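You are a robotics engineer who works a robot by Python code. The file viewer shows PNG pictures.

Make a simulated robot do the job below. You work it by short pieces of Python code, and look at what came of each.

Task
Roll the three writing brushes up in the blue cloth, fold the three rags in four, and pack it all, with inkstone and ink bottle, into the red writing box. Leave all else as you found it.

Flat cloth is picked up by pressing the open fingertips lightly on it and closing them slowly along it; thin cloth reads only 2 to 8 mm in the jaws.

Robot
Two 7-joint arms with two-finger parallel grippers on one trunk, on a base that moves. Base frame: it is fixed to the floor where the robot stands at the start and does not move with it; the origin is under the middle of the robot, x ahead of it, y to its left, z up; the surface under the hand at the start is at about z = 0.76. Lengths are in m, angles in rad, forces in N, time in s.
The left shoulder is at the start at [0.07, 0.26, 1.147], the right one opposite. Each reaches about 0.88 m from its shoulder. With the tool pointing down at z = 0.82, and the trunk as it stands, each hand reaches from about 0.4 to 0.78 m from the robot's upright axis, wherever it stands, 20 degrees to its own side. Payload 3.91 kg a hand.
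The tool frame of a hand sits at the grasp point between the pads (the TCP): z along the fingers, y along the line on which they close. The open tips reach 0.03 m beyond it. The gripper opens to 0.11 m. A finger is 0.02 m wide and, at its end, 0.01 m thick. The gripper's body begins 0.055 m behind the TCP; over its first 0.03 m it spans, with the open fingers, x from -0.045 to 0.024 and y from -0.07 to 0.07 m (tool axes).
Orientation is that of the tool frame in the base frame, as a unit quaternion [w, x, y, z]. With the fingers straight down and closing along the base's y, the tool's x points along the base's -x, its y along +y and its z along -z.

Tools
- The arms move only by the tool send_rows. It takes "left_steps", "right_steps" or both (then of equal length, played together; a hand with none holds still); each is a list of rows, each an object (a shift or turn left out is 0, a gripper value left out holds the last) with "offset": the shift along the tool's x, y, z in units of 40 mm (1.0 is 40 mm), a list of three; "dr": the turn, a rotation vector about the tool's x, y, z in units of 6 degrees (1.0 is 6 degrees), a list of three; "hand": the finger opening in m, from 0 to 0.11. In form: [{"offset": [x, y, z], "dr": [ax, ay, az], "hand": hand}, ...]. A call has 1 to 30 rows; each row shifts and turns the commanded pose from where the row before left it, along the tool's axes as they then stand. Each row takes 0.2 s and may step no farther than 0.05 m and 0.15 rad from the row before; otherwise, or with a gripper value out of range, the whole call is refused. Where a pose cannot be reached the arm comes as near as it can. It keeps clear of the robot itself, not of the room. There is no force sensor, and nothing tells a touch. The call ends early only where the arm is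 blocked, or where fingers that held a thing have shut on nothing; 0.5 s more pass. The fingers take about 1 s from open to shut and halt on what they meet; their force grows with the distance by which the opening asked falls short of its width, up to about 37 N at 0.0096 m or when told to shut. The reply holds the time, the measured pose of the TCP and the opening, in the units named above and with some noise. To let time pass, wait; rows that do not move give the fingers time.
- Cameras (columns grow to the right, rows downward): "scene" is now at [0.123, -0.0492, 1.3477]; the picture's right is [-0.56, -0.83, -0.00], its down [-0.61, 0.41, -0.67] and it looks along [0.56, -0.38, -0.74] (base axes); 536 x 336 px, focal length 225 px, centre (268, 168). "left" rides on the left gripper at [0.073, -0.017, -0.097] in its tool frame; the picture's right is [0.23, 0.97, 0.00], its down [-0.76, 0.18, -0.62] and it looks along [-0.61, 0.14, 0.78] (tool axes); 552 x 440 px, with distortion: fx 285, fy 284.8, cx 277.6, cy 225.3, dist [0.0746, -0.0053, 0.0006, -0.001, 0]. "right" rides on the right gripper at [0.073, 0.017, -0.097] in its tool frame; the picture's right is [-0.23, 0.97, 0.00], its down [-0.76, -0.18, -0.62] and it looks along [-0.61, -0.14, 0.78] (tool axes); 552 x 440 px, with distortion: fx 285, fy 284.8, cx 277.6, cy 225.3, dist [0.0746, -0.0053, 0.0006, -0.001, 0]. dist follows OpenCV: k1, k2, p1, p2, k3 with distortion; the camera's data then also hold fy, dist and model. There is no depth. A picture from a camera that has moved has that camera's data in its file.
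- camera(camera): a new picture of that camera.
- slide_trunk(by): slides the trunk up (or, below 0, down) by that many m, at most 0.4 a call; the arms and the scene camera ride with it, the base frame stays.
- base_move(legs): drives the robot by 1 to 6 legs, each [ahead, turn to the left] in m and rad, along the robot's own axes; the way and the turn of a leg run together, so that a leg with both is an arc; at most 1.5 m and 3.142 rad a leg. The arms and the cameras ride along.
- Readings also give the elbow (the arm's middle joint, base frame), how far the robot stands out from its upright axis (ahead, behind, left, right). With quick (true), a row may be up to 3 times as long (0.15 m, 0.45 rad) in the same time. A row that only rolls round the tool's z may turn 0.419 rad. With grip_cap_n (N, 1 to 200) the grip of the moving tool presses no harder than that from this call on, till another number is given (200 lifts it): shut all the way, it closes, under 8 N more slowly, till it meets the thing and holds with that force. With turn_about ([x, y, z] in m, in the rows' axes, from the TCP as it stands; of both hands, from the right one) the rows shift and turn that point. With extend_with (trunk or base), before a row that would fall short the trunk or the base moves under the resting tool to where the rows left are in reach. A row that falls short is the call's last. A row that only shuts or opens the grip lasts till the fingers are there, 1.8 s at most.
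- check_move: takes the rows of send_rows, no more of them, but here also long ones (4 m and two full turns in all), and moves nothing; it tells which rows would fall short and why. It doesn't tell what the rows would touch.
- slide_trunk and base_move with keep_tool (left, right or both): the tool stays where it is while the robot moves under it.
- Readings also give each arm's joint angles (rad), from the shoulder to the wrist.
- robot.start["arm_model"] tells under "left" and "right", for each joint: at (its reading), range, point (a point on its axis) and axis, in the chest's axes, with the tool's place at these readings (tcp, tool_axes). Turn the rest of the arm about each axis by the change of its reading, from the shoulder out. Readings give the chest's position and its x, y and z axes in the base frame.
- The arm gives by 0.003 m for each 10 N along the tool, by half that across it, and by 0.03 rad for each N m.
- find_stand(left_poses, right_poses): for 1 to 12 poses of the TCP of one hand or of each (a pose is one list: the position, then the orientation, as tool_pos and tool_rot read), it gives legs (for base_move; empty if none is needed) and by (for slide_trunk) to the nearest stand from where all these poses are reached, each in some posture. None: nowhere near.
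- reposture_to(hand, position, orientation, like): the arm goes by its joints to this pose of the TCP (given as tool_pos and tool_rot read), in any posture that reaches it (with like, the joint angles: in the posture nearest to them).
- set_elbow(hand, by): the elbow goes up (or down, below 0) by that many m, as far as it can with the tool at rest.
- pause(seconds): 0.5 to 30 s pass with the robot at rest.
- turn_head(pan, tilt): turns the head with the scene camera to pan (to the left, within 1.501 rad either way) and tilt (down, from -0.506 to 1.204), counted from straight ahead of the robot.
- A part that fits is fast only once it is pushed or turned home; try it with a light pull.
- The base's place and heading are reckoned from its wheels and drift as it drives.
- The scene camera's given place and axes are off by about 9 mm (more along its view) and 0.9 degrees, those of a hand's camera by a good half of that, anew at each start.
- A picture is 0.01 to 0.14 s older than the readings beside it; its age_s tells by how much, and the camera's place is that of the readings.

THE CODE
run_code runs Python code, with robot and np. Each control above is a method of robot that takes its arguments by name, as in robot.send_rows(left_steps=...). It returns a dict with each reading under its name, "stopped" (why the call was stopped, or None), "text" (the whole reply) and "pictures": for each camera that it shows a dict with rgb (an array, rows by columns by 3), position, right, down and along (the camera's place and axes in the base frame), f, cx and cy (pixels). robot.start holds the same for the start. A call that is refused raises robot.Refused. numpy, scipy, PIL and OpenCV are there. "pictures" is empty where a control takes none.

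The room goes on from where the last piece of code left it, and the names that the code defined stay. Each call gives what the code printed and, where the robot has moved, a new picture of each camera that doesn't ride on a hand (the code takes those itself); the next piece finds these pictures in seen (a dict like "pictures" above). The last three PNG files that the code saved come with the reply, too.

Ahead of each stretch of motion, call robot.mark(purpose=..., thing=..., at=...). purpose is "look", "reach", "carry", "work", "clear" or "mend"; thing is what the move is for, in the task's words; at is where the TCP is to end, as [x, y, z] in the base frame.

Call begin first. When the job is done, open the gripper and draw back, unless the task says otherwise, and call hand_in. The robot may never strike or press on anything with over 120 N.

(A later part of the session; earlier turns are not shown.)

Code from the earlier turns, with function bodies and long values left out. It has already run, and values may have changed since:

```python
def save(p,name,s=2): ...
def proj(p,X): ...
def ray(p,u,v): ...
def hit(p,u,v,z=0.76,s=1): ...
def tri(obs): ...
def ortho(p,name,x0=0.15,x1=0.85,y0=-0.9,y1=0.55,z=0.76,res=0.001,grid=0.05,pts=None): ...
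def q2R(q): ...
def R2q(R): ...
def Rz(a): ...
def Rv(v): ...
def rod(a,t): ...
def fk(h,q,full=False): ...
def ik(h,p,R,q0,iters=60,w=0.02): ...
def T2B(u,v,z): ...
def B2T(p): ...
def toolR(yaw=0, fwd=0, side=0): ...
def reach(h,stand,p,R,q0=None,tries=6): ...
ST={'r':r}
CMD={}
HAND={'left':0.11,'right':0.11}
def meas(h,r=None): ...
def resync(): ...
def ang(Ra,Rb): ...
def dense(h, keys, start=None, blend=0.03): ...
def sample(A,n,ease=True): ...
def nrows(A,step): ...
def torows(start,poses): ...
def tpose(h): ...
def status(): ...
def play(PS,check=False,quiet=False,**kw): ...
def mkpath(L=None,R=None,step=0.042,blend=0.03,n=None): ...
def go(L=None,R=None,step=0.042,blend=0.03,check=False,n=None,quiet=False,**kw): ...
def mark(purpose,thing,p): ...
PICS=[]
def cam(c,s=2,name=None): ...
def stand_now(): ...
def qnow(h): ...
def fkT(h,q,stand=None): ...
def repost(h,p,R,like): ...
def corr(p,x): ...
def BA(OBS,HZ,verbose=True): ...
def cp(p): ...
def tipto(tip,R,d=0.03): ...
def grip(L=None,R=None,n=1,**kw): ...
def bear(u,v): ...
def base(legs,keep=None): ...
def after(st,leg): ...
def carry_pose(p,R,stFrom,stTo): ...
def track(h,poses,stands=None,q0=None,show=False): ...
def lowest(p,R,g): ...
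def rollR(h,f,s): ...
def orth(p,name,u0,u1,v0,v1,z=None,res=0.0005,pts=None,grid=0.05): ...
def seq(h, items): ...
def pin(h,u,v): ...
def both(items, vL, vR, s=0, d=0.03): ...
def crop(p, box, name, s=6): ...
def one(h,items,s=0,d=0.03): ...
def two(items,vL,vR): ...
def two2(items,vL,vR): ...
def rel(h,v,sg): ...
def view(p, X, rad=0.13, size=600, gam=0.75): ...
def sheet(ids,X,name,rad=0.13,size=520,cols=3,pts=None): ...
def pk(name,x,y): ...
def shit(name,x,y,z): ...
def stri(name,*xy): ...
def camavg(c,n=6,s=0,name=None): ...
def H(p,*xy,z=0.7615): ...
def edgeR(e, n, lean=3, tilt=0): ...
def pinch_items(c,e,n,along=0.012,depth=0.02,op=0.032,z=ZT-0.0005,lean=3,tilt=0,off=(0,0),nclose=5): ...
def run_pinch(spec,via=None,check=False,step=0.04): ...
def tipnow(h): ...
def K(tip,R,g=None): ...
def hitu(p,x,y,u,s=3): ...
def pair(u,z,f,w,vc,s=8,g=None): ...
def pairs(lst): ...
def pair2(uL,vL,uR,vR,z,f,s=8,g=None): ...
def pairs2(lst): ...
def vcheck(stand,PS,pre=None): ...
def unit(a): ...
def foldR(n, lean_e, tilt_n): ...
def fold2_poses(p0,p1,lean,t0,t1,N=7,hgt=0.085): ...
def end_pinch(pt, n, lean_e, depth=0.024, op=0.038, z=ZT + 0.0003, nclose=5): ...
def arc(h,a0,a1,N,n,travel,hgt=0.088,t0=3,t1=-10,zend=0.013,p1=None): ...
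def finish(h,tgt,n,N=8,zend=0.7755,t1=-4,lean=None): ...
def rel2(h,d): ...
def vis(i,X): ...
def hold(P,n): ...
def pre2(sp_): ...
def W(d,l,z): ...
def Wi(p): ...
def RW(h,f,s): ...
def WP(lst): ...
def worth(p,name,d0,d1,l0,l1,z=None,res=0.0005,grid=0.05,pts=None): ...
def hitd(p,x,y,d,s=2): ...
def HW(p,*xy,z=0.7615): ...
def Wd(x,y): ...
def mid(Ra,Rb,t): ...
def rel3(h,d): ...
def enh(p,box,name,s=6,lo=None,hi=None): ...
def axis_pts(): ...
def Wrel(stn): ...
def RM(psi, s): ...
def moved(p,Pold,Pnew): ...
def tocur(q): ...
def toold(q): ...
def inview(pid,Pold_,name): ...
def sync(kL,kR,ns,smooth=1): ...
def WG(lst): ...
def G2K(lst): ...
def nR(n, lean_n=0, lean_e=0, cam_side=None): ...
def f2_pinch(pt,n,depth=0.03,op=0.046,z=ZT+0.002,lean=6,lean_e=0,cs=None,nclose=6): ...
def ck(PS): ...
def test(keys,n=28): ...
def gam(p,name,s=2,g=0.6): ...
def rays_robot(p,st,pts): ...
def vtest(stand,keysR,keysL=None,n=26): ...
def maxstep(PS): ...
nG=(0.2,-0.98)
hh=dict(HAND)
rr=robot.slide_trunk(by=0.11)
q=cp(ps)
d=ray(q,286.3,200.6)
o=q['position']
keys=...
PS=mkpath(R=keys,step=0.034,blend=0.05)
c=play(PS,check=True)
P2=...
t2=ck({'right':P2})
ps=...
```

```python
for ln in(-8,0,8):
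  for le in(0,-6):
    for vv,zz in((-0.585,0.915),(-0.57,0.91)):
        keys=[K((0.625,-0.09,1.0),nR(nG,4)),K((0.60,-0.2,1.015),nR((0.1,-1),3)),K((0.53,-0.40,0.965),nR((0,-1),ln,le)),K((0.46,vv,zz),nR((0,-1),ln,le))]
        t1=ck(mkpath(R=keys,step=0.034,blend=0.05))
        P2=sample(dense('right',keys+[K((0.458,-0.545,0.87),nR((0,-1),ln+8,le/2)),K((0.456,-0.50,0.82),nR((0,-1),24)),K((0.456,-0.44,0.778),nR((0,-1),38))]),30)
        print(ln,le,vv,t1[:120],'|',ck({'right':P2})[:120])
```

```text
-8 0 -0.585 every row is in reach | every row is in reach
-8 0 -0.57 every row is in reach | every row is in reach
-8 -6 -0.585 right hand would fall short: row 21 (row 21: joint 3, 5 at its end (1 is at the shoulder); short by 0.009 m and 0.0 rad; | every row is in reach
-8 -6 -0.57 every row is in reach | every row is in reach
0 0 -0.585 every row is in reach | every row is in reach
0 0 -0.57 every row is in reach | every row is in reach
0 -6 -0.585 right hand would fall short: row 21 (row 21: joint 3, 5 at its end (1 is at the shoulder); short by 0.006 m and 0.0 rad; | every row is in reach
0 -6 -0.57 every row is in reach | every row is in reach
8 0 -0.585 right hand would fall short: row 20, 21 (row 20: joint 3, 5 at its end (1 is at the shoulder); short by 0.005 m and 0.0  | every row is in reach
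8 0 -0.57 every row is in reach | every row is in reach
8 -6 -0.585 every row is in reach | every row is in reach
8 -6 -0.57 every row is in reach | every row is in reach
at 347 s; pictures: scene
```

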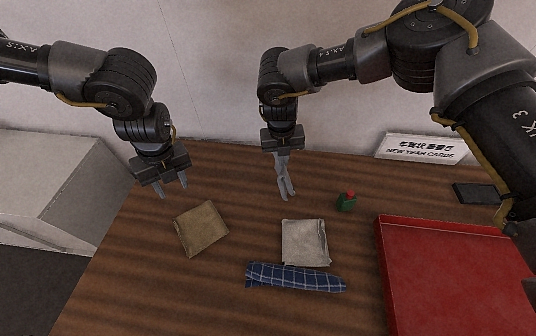

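```python
R180=toolR(180)
for mids in ([K((0.50,-0.36,0.975),R180),K((0.46,-0.45,0.96),R180)],[K((0.50,-0.33,0.975),R180),K((0.458,-0.40,0.958),R180)]):
    keys=[K((0.625,-0.09,1.0),nR(nG,4)),K((0.59,-0.2,1.015),nR((0.1,-1),2))]+mids+[K((0.457,-0.572,0.91),R180)]
    PS=mkpath(R=keys,step=0.034,blend=0.04); t1=ck(PS)
    P2=sample(dense('right',keys+[K((0.456,-0.545,0.87),nR((0,-1),8)),K((0.456,-0.50,0.82),nR((0,-1),24)),K((0.456,-0.44,0.778),nR((0,-1),38))]),30); t2=ck({'right':P2})
    print(t1[:150],t2[:150])
    if 'every row' in t1 and 'every row' in t2:
        mark('carry','grey rag',(0.456,-0.42,0.80)); play(PS)
        pr=camavg('right',3,2,'right.png'); ps=camavg('scene',4,2,'scene.png'); break
```

```text
right hand would fall short: row 19, 20, 21 (row 19: joint 3, 5 at its end (1 is at the shoulder); short by 0.012 m and 0.0 rad; another posture of th right hand would fall short: row 21 (row 21: joint 3, 5 at its end (1 is at the shoulder); short by 0.022 m and 0.0 rad; another posture of the arm re
every row is in reach every row is in reach
left [0.482  0.2676 0.9903] err [-0.5 -0.5  0.8] ang 0.003 gap 0.0455 q [1.899, 0.539, -2.073, 2.149, -1.239, 0.12, 0.597] elb [0.43 0.45 1.35]
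right [ 0.4586 -0.5735  0.9402] err [ 1.6 -1.5  0.2] ang 0.009 gap 0.0033 q [2.066, 1.635, -2.213, 1.957, -1.452, -0.082, -1.126] elb [ 0.24 -0.65  1.24]
t 351.4 stopped None
at 352 s; pictures: scene, right.png, scene.png
```

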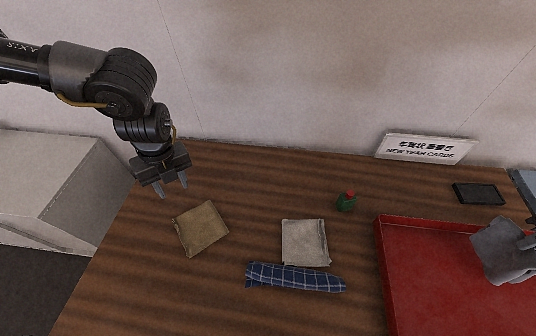

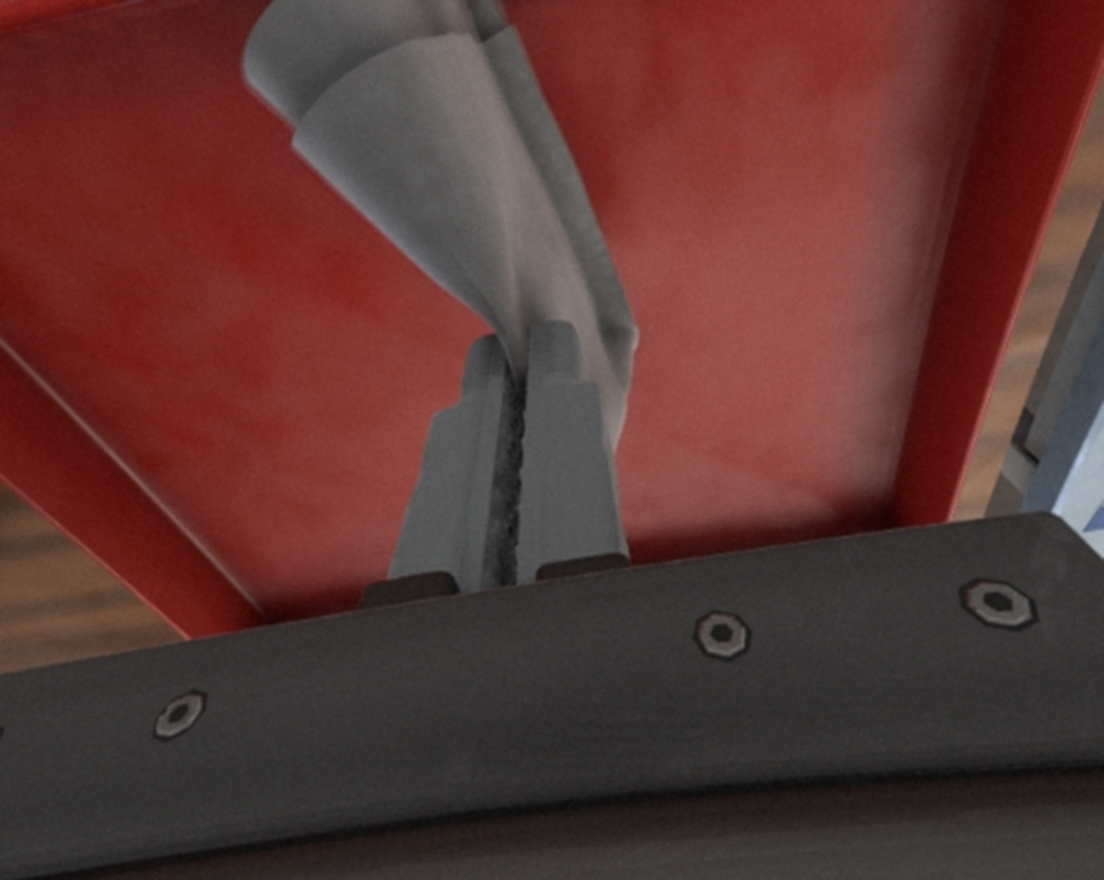

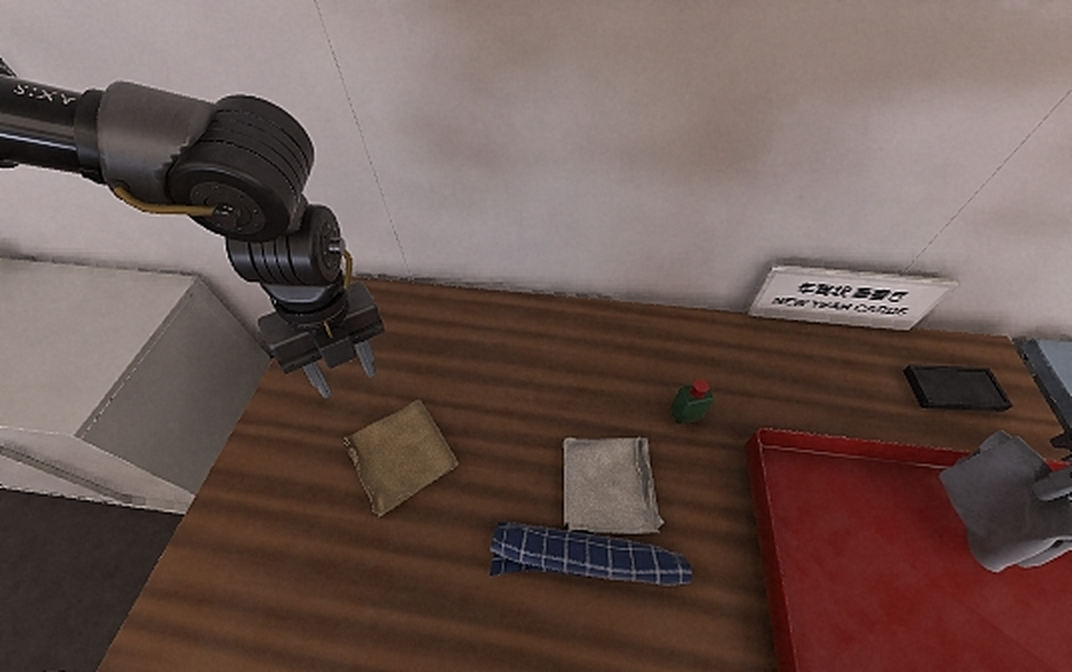

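```python
for z in(0.762,0.767,0.772): print('junction z',z,'L',H(pr,(2,342),(262,612),z=z),'R',H(pr,(995,20),(893,520),z=z),'far(scene)',H(ps,(764,445),(920,461),z=z),'near',H(pr,(270,612),(885,512),z=z))
for z in(0.805,0.812,0.82): print('rim z',z,'L',H(pr,(2,476),(190,638),z=z),'R',H(pr,(1100,75),(952,520),z=z),'far',H(pr,(2,35),(130,2),z=z),'scene L',H(ps,(760,432),(793,660),z=z),'scene far',H(ps,(960,451),z=z))
print('outer bottom',H(ps,(748,445),(768,660),z=0.76))
q=cp(ps); o=q['position']
for x,y in((940,478),(975,555),(995,571),(1000,432),(1020,440)):
    d=ray(q,x/2,y/2); print((x,y),np.round(o+d*(-0.565-o[1])/d[1],3))
crop(ps,(440,170,536,300),'c.png',8)
```

```text
junction z 0.762 L [[0.4436, -0.2996], [0.2117, -0.2999]] R [[0.4749, -0.7487], [0.2076, -0.7537]] far(scene) [[0.5486, -0.3273], [0.5521, -0.5634]] near [[0.2102, -0.3055], [0.2165, -0.7478]]
junction z 0.767 L [[0.4451, -0.3051], [0.2176, -0.3054]] R [[0.4759, -0.7458], [0.2135, -0.7507]] far(scene) [[0.5462, -0.325], [0.5497, -0.5594]] near [[0.2161, -0.3109], [0.2223, -0.7449]]
junction z 0.772 L [[0.4467, -0.3106], [0.2235, -0.3109]] R [[0.4768, -0.743], [0.2195, -0.7477]] far(scene) [[0.5439, -0.3227], [0.5473, -0.5554]] near [[0.222, -0.3163], [0.2281, -0.7421]]
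rim z 0.805 L [[0.3945, -0.2895], [0.2489, -0.2901]] R [[0.4599, -0.7591], [0.2523, -0.7585]] far [[0.5435, -0.4304], [0.5439, -0.4721]] scene L [[0.549, -0.3049], [0.2625, -0.2981]] scene far [[0.555, -0.5927]]
rim z 0.812 L [[0.3986, -0.299], [0.2575, -0.2996]] R [[0.462, -0.754], [0.2608, -0.7534]] far [[0.543, -0.4355], [0.5434, -0.4759]] scene L [[0.5455, -0.3017], [0.262, -0.295]] scene far [[0.5514, -0.5864]]
rim z 0.82 L [[0.4033, -0.3099], [0.2674, -0.3105]] R [[0.4644, -0.7481], [0.2706, -0.7476]] far [[0.5424, -0.4414], [0.5428, -0.4803]] scene L [[0.5415, -0.298], [0.2615, -0.2915]] scene far [[0.5473, -0.5792]]
outer bottom [[0.5463, -0.3028], [0.2612, -0.2875]]
(940, 478) [ 0.517 -0.565  0.785]
(975, 555) [ 0.411 -0.565  0.792]
(995, 571) [ 0.389 -0.565  0.812]
(1000, 432) [ 0.537 -0.565  0.904]
(1020, 440) [ 0.518 -0.565  0.923]
at 352 s; pictures: c.png
```

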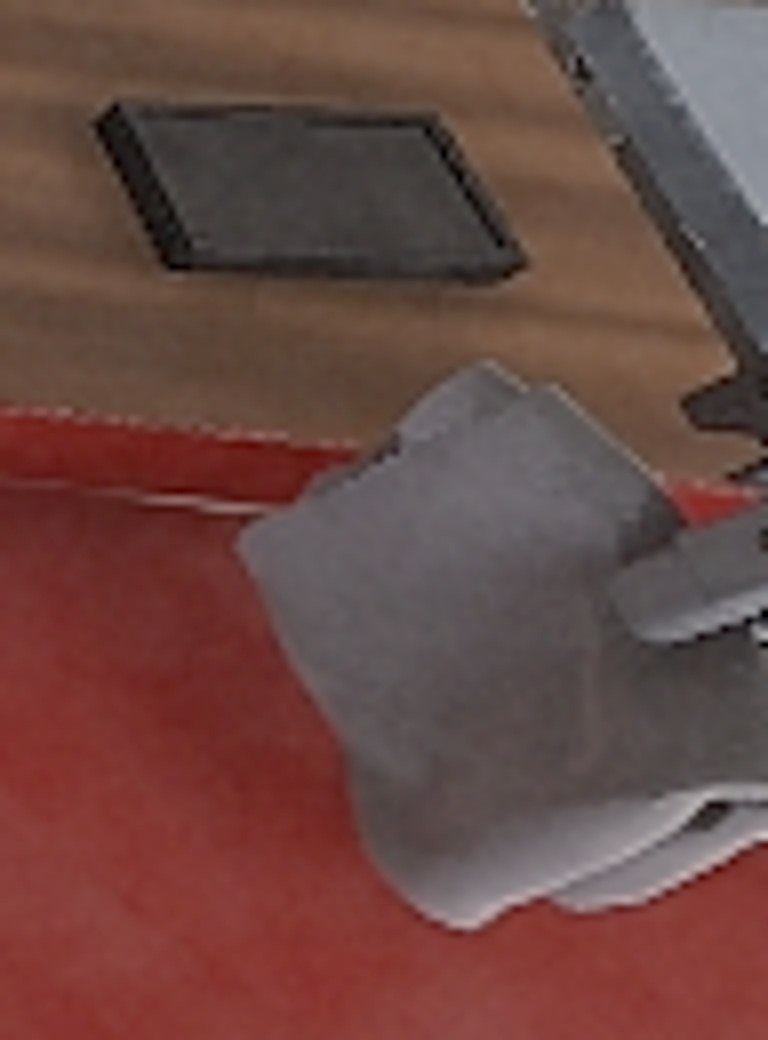

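```python
ZF=0.765
def layk(u,v,z,ln): return K((u,v,z),nR((0,-1),ln))
keys=[layk(0.453,-0.563,0.891,3),layk(0.451,-0.535,0.867,12),layk(0.451,-0.49,0.82,26),layk(0.451,-0.452,0.786,36),layk(0.451,-0.436,0.779,38)]
PS=mkpath(R=keys,n=15,blend=0.015); c=play(PS,check=True); maxstep(PS)
if 'every row' in c['text']:
    mark('carry','grey rag',keys[-1][0]); play(PS)
    pr=camavg('right',3,2,'right.png'); ps=camavg('scene',4); crop(ps,(370,190,536,320),'c.png',6)
```

```text
15 rows: every row is in reach
right 0.0157 0.052
left [0.482  0.2677 0.9903] err [-0.5 -0.4  0.8] ang 0.002 gap 0.0455 q [1.895, 0.541, -2.07, 2.149, -1.241, 0.119, 0.597] elb [0.43 0.45 1.35]
right [ 0.452  -0.4186  0.8037] err [ 1.  -1.   1.1] ang 0.004 gap 0.0033 q [1.428, 0.476, -2.539, 2.047, -1.377, -0.457, 0.281] elb [ 0.54 -0.39  1.18]
t 357.5 stopped None
at 358 s; pictures: scene, right.png, c.png
```

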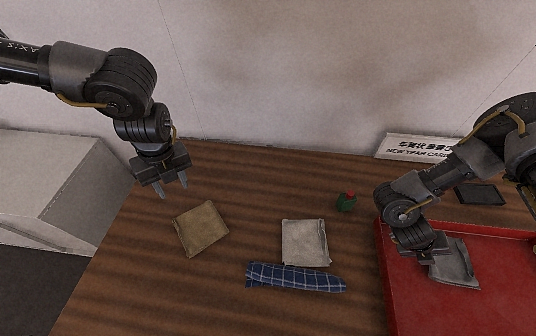

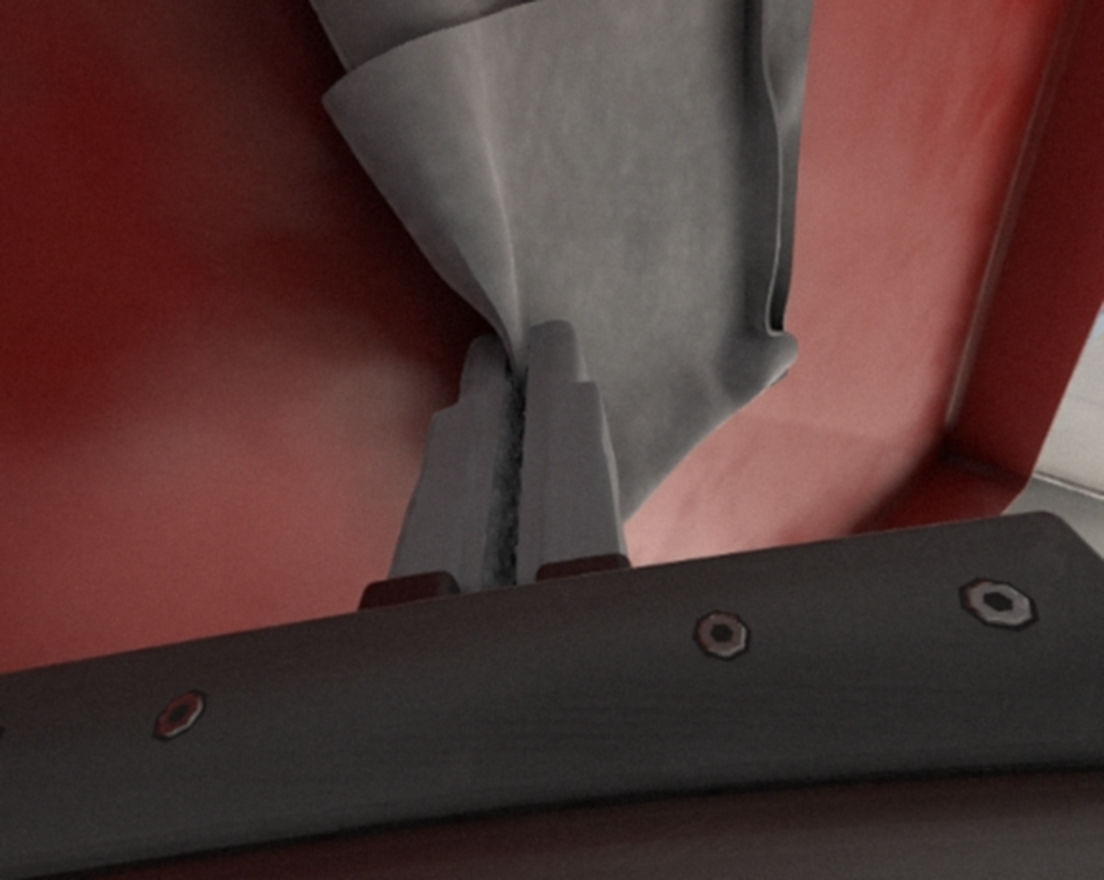

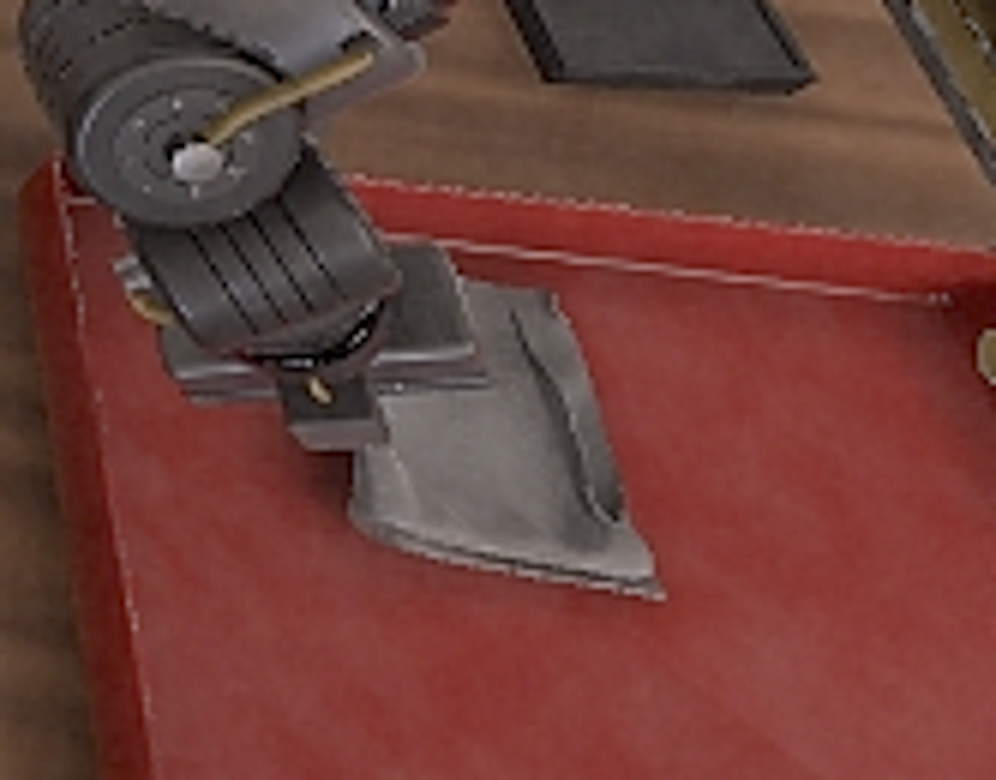

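```python
psA=[p for p in PICS if p['cam']=='scene'][-2]
q=cp(psA)
def hc(q,x,y,z,x0=440,y0=170,s=8): return np.round(hit(q,x0+(x+0.5)/s-0.5,y0+(y+0.5)/s-0.5,z),4)
print('bottom',[hc(q,*xy,0.76)[:2].tolist() for xy in((93,125),(165,270),(497,286))])
for z in(0.772,0.776,0.78): print(z,[hc(q,*xy,z)[:2].tolist() for xy in((117,101),(195,250),(527,265),(437,117))])
print('neighbour edge',[hc(q,*xy,0.76)[:2].tolist() for xy in((520,5),(735,365))])
for z in (0.8,0.83): print('neighbour top',z,[hc(q,*xy,z)[:2].tolist() for xy in((628,8),(765,220))])
for z in(0.765,): print('grey',H(ps,*[((370+x/6)*2,(190+y/6)*2) for x,y in((350,520),(665,598),(555,292))],z=0.768))
print(H(pr,(945,455),z=0.765),H(pr,(1032,475),z=0.814))
```

```text
bottom [[0.7232, -0.5946], [0.6518, -0.6002], [0.6611, -0.7339]]
0.772 [[0.7289, -0.5991], [0.6556, -0.6056], [0.6653, -0.738], [0.7372, -0.7337]]
0.776 [[0.7259, -0.5956], [0.6531, -0.6021], [0.6627, -0.7337], [0.7342, -0.7294]]
0.78 [[0.7229, -0.5922], [0.6505, -0.5986], [0.6601, -0.7294], [0.7312, -0.7252]]
neighbour edge [[0.816, -0.8116], [0.6353, -0.8121]]
neighbour top 0.8 [[0.7857, -0.8107], [0.6803, -0.8115]]
neighbour top 0.83 [[0.7598, -0.7738], [0.6593, -0.7746]]
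grey [[0.4001, -0.4252], [0.3848, -0.5546], [0.5235, -0.5569]]
[[0.2038, -0.7453]] [[0.2184, -0.7373]]
at 358 s; pictures: none, as the robot has not moved
```

```python
def release_items(h,n,op=0.022,back=0.035,lean_to=None):
    p,R=CMD[h]; n3=unit([n[0],n[1],0]); y=R[:,1]*np.sign(R[:,1]@n3); z=R[:,2]
    p1=p+y*(op/2-0.002)
    return [(p1,R,op,3),(None,None,None,1),(p1-z*back*0.45+[0,0,0.002],R,op,1),(p1-z*back+[0,0,0.008],R,op,1)]
def chain(h,P,keys,n=None,step=0.04,blend=0.04):
    hs=HAND[h]; HAND[h]=P[-1][2]; A=dense(h,keys,start=P[-1][:2],blend=blend); HAND[h]=hs
    return P+sample(A,n or nrows(A,step))
eS=unit([0.068,-0.998,0]); nS=(0.998,0.068)
def RS(le=0,n=nS): return nR(n,0,le,(0,-1))
P0=seq('right',release_items('right',(0,-1)))
for le in(0,8):
    keys=[K((0.48,-0.42,0.865),nR((0.25,-1),22),0.04),K((0.60,-0.54,0.875),toolR(135),0.08),K((0.692,-0.66,0.825),RS(le),0.10)]
    P=chain('right',P0,keys,step=0.042); print(len(P),ck({'right':P})[:200]); maxstep({'right':P})
    k2=keys+[K((0.692,-0.66,0.763),RS(le),0.10),K((0.69,-0.66,0.845),RS(le),0.07),K((0.43,-0.66,0.845),RS(le,(1,0)),0.07),K((0.43,-0.66,0.768),RS(le,(1,0)),0.07)]
    P2=chain('right',P0[-1:],k2,n=29); print(ck({'right':P2})[:200])
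    o=track('right',P2); print(np.round([x[0] for x in o][::2],2))
```

```text
24 every row is in reach
right 0.0283 0.128
right hand would fall short: row 19 (row 19: joint 3 at its end (1 is at the shoulder); short by 0.01 m and 0.017 rad; another posture of the arm reaches the last pose; with extend_with the robot look
[[ 1.52  0.44 -2.53  2.18 -1.43 -0.38  0.39]
 [ 1.63  0.63 -2.46  2.28 -1.4  -0.48  0.12]
 [ 1.71  0.91 -2.31  2.26 -1.36 -0.44 -0.23]
 [ 1.69  1.08 -2.16  2.09 -1.34 -0.32 -0.34]
 [ 1.64  1.18 -2.04  1.89 -1.31 -0.2  -0.38]
 [ 1.6   1.22 -1.94  1.68 -1.28 -0.08 -0.38]
 [ 1.54  1.2  -1.87  1.43 -1.24  0.03 -0.35]
 [ 1.46  1.1  -1.85  1.07 -1.21  0.13 -0.31]
 [ 1.37  0.84 -2.02  0.42 -1.17  0.47 -0.34]
 [ 1.18  0.68 -2.54  0.13 -0.66  1.02  0.21]
 [ 1.37  0.77 -2.43  0.35 -0.9   0.82  0.01]
 [ 1.42  1.13 -1.86  0.9  -1.19  0.21 -0.11]
 [ 1.34  1.4  -1.74  1.32 -1.18  0.06  0.03]
 [ 1.19  1.61 -1.66  1.6  -1.1   0.    0.11]
 [ 0.97  1.59 -1.69  1.59 -0.85 -0.    0.12]]
24 every row is in reach
right 0.0274 0.129
every row is in reach
[[ 1.52  0.44 -2.53  2.18 -1.43 -0.38  0.39]
 [ 1.63  0.63 -2.46  2.28 -1.4  -0.48  0.11]
 [ 1.71  0.92 -2.31  2.26 -1.36 -0.44 -0.23]
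 [ 1.68  1.09 -2.16  2.08 -1.34 -0.32 -0.34]
 [ 1.64  1.18 -2.03  1.89 -1.31 -0.2  -0.38]
 [ 1.59  1.22 -1.93  1.68 -1.28 -0.08 -0.38]
 [ 1.54  1.2  -1.87  1.44 -1.24  0.01 -0.33]
 [ 1.46  1.11 -1.84  1.15 -1.21  0.03 -0.25]
 [ 1.37  0.95 -1.83  0.71 -1.18  0.12 -0.24]
 [ 1.27  0.72 -2.32  0.34 -0.89  0.6   0.03]
 [ 1.37  0.84 -2.03  0.5  -1.11  0.31 -0.15]
 [ 1.4   1.16 -1.79  1.05 -1.2  -0.01 -0.01]
 [ 1.32  1.4  -1.71  1.43 -1.2  -0.13  0.13]
 [ 1.18  1.6  -1.65  1.7  -1.13 -0.19  0.21]
 [ 0.96  1.57 -1.67  1.68 -0.89 -0.21  0.21]]
at 358 s; pictures: scene
```

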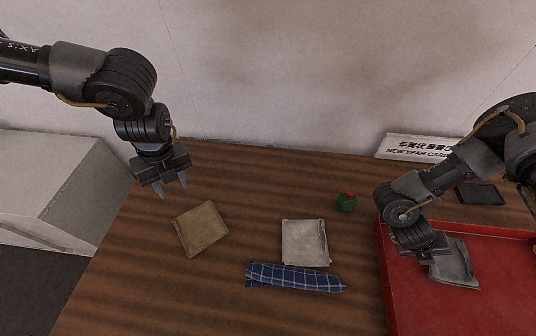

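```python
le=15
keys=[K((0.48,-0.42,0.865),nR((0.25,-1),22),0.04),K((0.60,-0.54,0.875),toolR(135),0.08),K((0.692,-0.66,0.83),RS(le),0.10)]
P=chain('right',P0,keys,step=0.042); c=play({'right':P},check=True); maxstep({'right':P})
if 'every row' in c['text']:
    mark('clear','grey rag',P0[-1][0]); play({'right':P0},quiet=True)
    mark('reach','inkstone',(0.692,-0.655,0.793)); play({'right':P[len(P0):]})
    pr=camavg('right',4,2,'right.png'); ps=camavg('scene',4); crop(ps,(370,190,536,320),'c.png',6)
```

```text
24 rows: every row is in reach
right 0.0259 0.131
left [0.4818 0.2672 0.9905] err [-0.8 -0.8  1. ] ang 0.002 gap 0.0455 q [1.894, 0.539, -2.07, 2.147, -1.241, 0.117, 0.595] elb [0.43 0.45 1.35]
right [ 0.6929 -0.6519  0.8584] err [ 1.4  0.4 -0.6] ang 0.007 gap 0.101 q [1.443, 0.866, -2.133, 0.698, -1.052, 0.171, 0.023] elb [ 0.48 -0.52  1.21]
t 363.6 stopped None
at 364 s; pictures: scene, right.png, c.png
```

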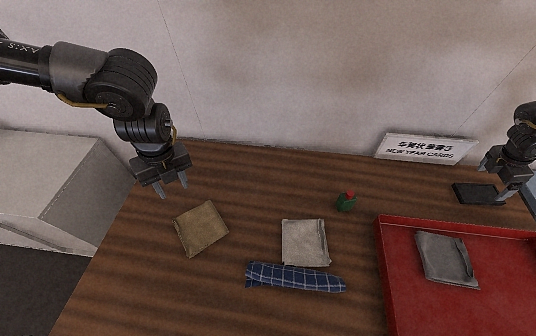

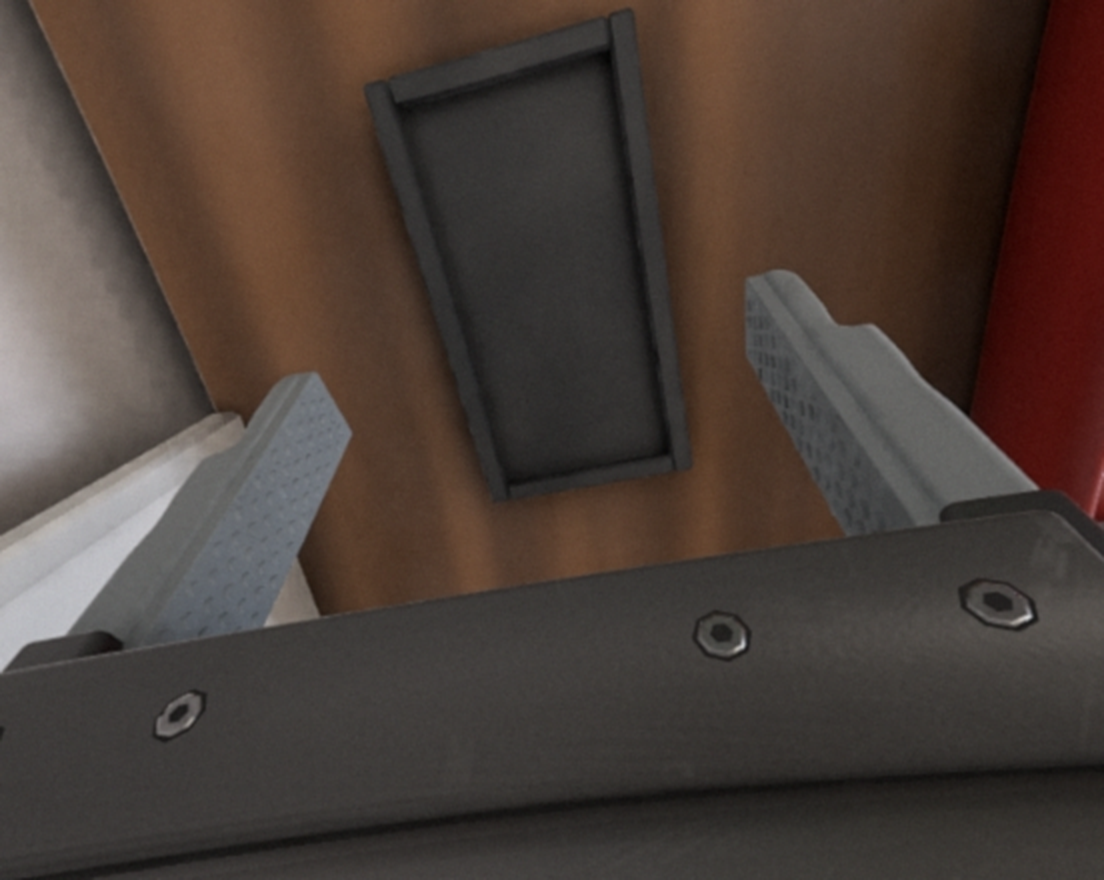

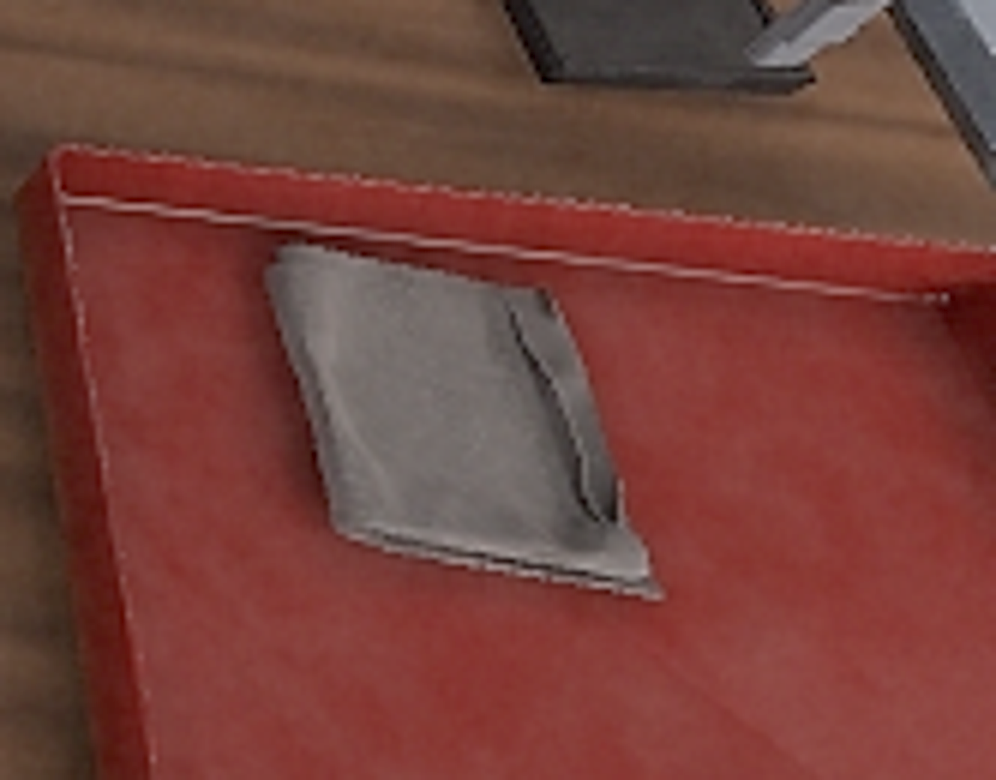

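```python
for z in(0.773,0.777,0.781):
    C=np.array(H(pr,(366,87),(633,10),(690,466),(494,499),z=z)); e=(C[0]+C[1]-C[2]-C[3])/2
    print(z,C.tolist(),C.mean(0),np.linalg.norm(C[0]-C[1]),np.linalg.norm(C[2]-C[3]),np.linalg.norm(e),e/np.linalg.norm(e))
print('box far wall outer',H(pr,(1048,5),(972,410),z=0.76))
```

```text
0.773 [[0.7341, -0.7298], [0.6591, -0.7353], [0.65, -0.6004], [0.7242, -0.5952]] [ 0.69185  -0.665175] 0.07520139626363324 0.07438198706676227 0.13508446431770016 [ 0.07032637 -0.99752404]
0.777 [[0.7329, -0.7291], [0.6595, -0.7344], [0.6506, -0.6024], [0.7232, -0.5974]] [ 0.69155  -0.665825] 0.07359110000536752 0.07277197262682934 0.1321775794149673 [ 0.07035989 -0.99752167]
0.781 [[0.7317, -0.7284], [0.6598, -0.7336], [0.6511, -0.6045], [0.7221, -0.5995]] [ 0.691175 -0.6665  ] 0.07208779369629781 0.07117583859709693 0.12932409868234157 [ 0.07075247 -0.9974939 ]
box far wall outer [[0.5514, -0.7186], [0.551, -0.6044]]
at 364 s; pictures: none, as the robot has not moved
```

```python
Rg=RS(15,(0.9975,0.0704)); tg=np.array([0.6914,-0.663,0.7645])
P=seq('right',[(*K(tg+[0,0,0.04],Rg)[:2],0.098,1),(*K(tg+[0,0,0.015],Rg)[:2],0.095,1),(*K(tg+[0,0,0.004],Rg)[:2],0.093,1),(*K(tg,Rg)[:2],0.09,1),(None,None,0.075,2),(None,None,0.055,2)])
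c=play({'right':P},check=True)
if 'every row' in c['text']:
    mark('reach','inkstone',P[-1][0]); play({'right':P})
    if 0.066<ST['r']['right_finger_gap']<0.078:
        mark('carry','inkstone',(0.432,-0.646,0.80))
        go(R=[K(tg+[-0.002,0,0.03],Rg),K(tg+[-0.03,0.002,0.078],Rg)],n=5)
    pr=camavg('right',3,2,'right.png'); ps=camavg('scene',4); crop(ps,(400,140,536,280),'c.png',6)
```

```text
8 rows: every row is in reach
left [0.4821 0.2674 0.9904] err [-0.5 -0.7  0.9] ang 0.002 gap 0.0455 q [1.894, 0.539, -2.07, 2.147, -1.241, 0.119, 0.595] elb [0.43 0.45 1.35]
right [ 0.6929 -0.6552  0.7932] err [ 2.   0.1 -0.3] ang 0.004 gap 0.0749 q [1.241, 0.71, -2.243, 0.391, -0.89, 0.387, 0.056] elb [ 0.49 -0.47  1.14]
t 366.3 stopped None
left [0.4822 0.2671 0.9904] err [-0.3 -1.   0.9] ang 0.003 gap 0.0455 q [1.894, 0.539, -2.07, 2.147, -1.241, 0.119, 0.595] elb [0.43 0.45 1.35]
right [ 0.6627 -0.6537  0.8713] err [ 1.9 -0.4 -0.2] ang 0.005 gap 0.0749 q [1.513, 1.005, -2.096, 0.956, -1.094, 0.031, 0.08] elb [ 0.45 -0.55  1.23]
t 367.7 stopped None
at 368 s; pictures: scene, right.png, c.png
```

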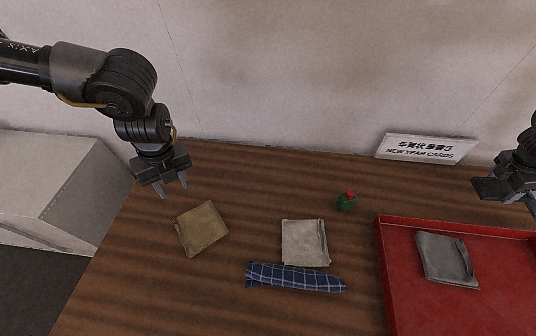

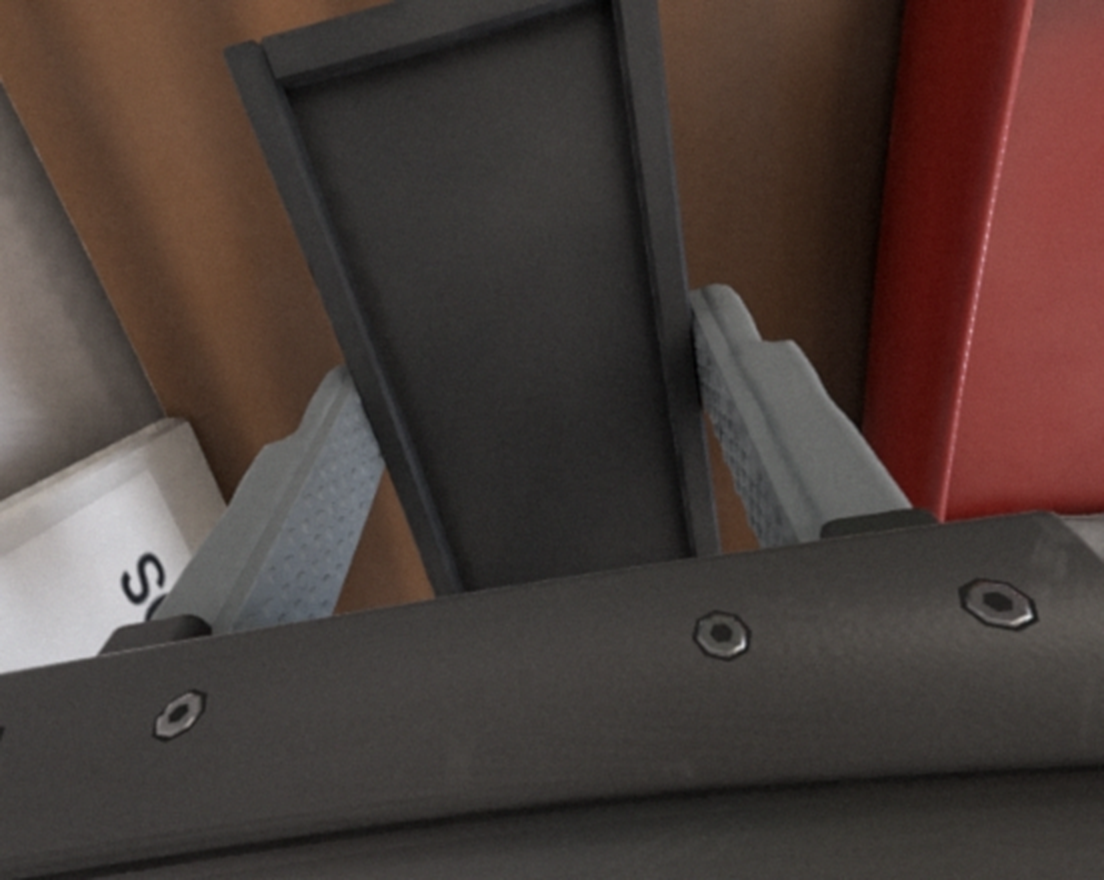

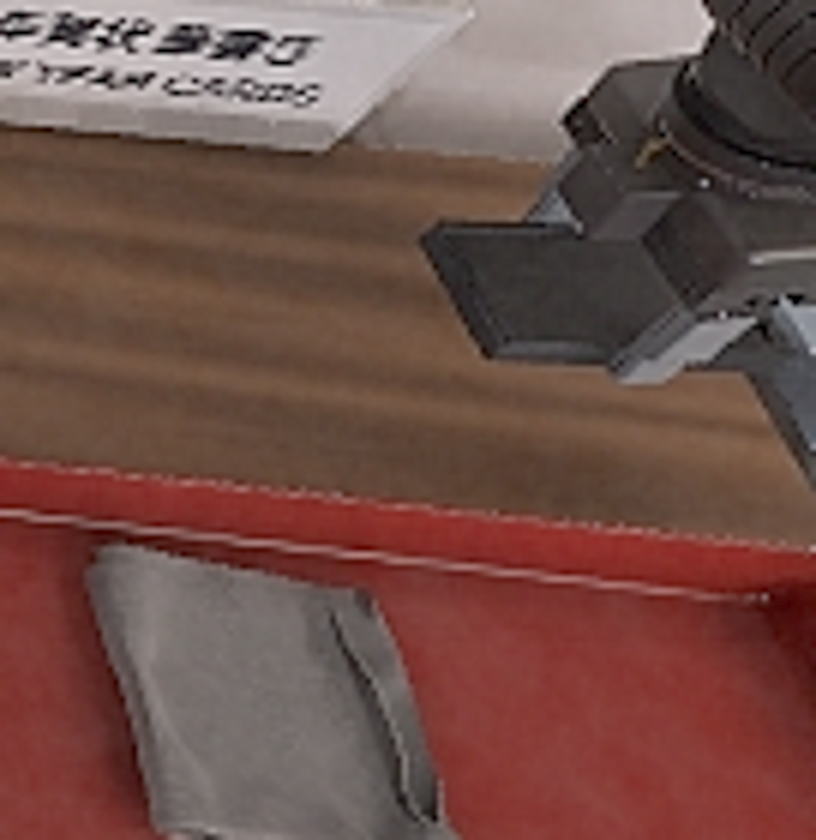

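```python
Rp=RS(15,(1,0)); tp=np.array([0.432,-0.655,0.7645+0.0065])
PS=mkpath(R=[K((0.50,-0.657,0.846),Rp),K((0.44,-0.655,0.84),Rp),K(tp+[0,0,0.012],Rp)],step=0.032,blend=0.025)
PS['right']+= [K(tp+[0,0,0.005],Rp,0.055),K(tp,Rp,0.055)]
c=play(PS,check=True); maxstep(PS)
if 'every row' in c['text']:
    play(PS); pr=camavg('right',3,2,'right.png')
```

```text
12 rows: every row is in reach
right 0.0308 0.013
left [0.4823 0.2669 0.9904] err [-0.3 -1.2  0.9] ang 0.002 gap 0.0455 q [1.894, 0.539, -2.07, 2.147, -1.241, 0.117, 0.595] elb [0.43 0.45 1.35]
right [ 0.4337 -0.648   0.8008] err [ 1.7 -0.8  0.8] ang 0.012 gap 0.0749 q [1.339, 1.496, -2.126, 1.717, -0.878, -0.363, 0.314] elb [ 0.28 -0.64  1.23]
t 371.1 stopped None
at 371 s; pictures: scene, right.png
```

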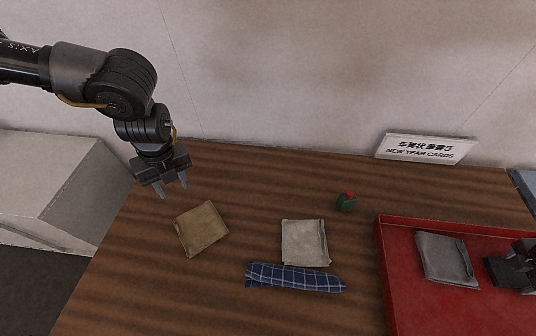

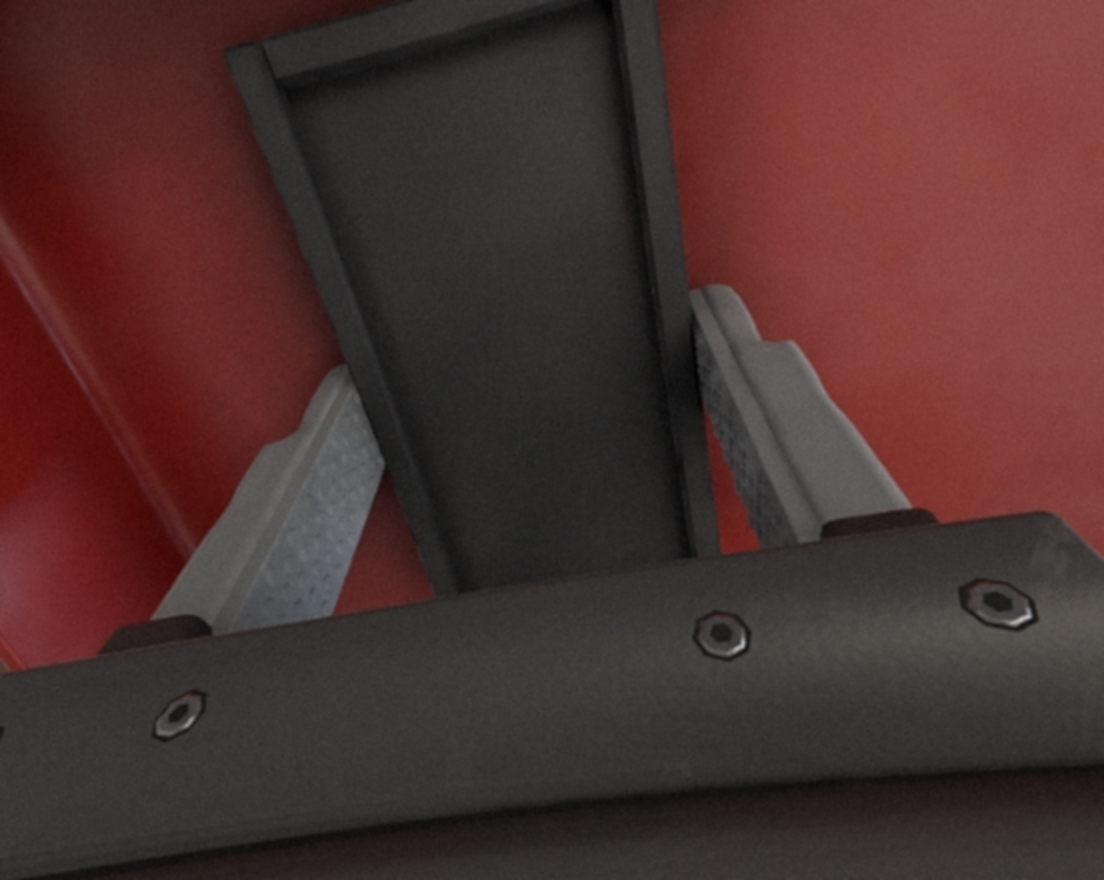

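```python
for z in(0.762,0.765,0.768): print(z,H(pr,(2,218),(190,550),z=z))
for z in(0.81,0.815): print(z,H(pr,(2,640),(22,668),z=z))
play({'right':[K(tp+[0,0,-0.003],Rp,0.055)]})
```

```text
0.762 [[0.5458, -0.7107], [0.5483, -0.6184]]
0.765 [[0.543, -0.7103], [0.5455, -0.6199]]
0.768 [[0.5402, -0.7099], [0.5427, -0.6215]]
0.81 [[0.5511, -0.6297], [0.5516, -0.6218]]
0.815 [[0.5439, -0.6329], [0.5443, -0.6254]]
left [0.4822 0.267  0.9904] err [-0.3 -1.1  0.9] ang 0.002 gap 0.0455 q [1.894, 0.539, -2.07, 2.147, -1.241, 0.117, 0.595] elb [0.43 0.45 1.35]
right [ 0.4335 -0.6481  0.7979] err [ 1.5 -0.8  0.9] ang 0.011 gap 0.0749 q [1.33, 1.491, -2.129, 1.71, -0.866, -0.363, 0.314] elb [ 0.28 -0.64  1.23]
t 371.8 stopped None
at 372 s; pictures: scene
```

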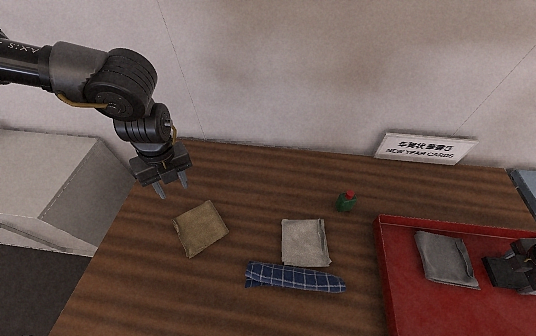

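```python
ids=[(p['id'],p['cam'],p['t']) for p in PICS[244:]]; print(ids)
pL=[p for p in PICS if p['cam']=='left' and abs(p['t']-335.5)<0.1][-1]; pR=[p for p in PICS if p['cam']=='right' and abs(p['t']-345.2)<0.1][-1]; pR0=[p for p in PICS if p['cam']=='right' and abs(p['t']-335.5)<0.1][-1]
print('cap',tri([(cp(pL),942,622,2),(cp(pR),1095,342,2)]))
print('corner near-left top',tri([(cp(pL),817,626,2),(cp(pR),982,364,2)]))
print('corner far-left top',tri([(cp(pL),822,545,2),(cp(pR),992,300,2)]))
print('bottom far edge',H(pL,(728,470),(808,470),z=0.76),H(pR,(893,248),(988,213),z=0.76),H(pR0,(826,408),(940,391),z=0.76))
crop(pL,(350,220,500,340),'c.png',7); crop(pR,(430,90,552,200),'c2.png',7)
```

```text
[(244, 'scene', 335.5), (245, 'scene', 335.5), (246, 'left', 335.5), (247, 'right', 335.5), (248, 'right', 338.4), (249, 'left', 338.4), (250, 'right', 341.9), (251, 'right', 343.0), (252, 'scene', 343.0), (253, 'left', 343.0), (254, 'right', 345.2), (255, 'scene', 345.2), (256, 'right', 351.4), (257, 'scene', 351.4), (258, 'right', 357.5), (259, 'scene', 357.5), (260, 'right', 363.6), (261, 'scene', 363.6), (262, 'right', 367.7), (263, 'scene', 367.7), (264, 'right', 371.1)]
cap (array([ 0.59267851, -0.20708787,  0.85290947]), [np.float64(0.0001), np.float64(0.0001)])
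corner near-left top (array([ 0.56957755, -0.19543034,  0.82637956]), [np.float64(0.0007), np.float64(0.0007)])
corner far-left top (array([ 0.59328289, -0.19655462,  0.81229593]), [np.float64(0.0009), np.float64(0.0009)])
bottom far edge [[0.5997, -0.1816], [0.6123, -0.2179]] [[0.5992, -0.1821], [0.6124, -0.2217]] [[0.5999, -0.1815], [0.6111, -0.2229]]
at 372 s; pictures: c.png, c2.png
```

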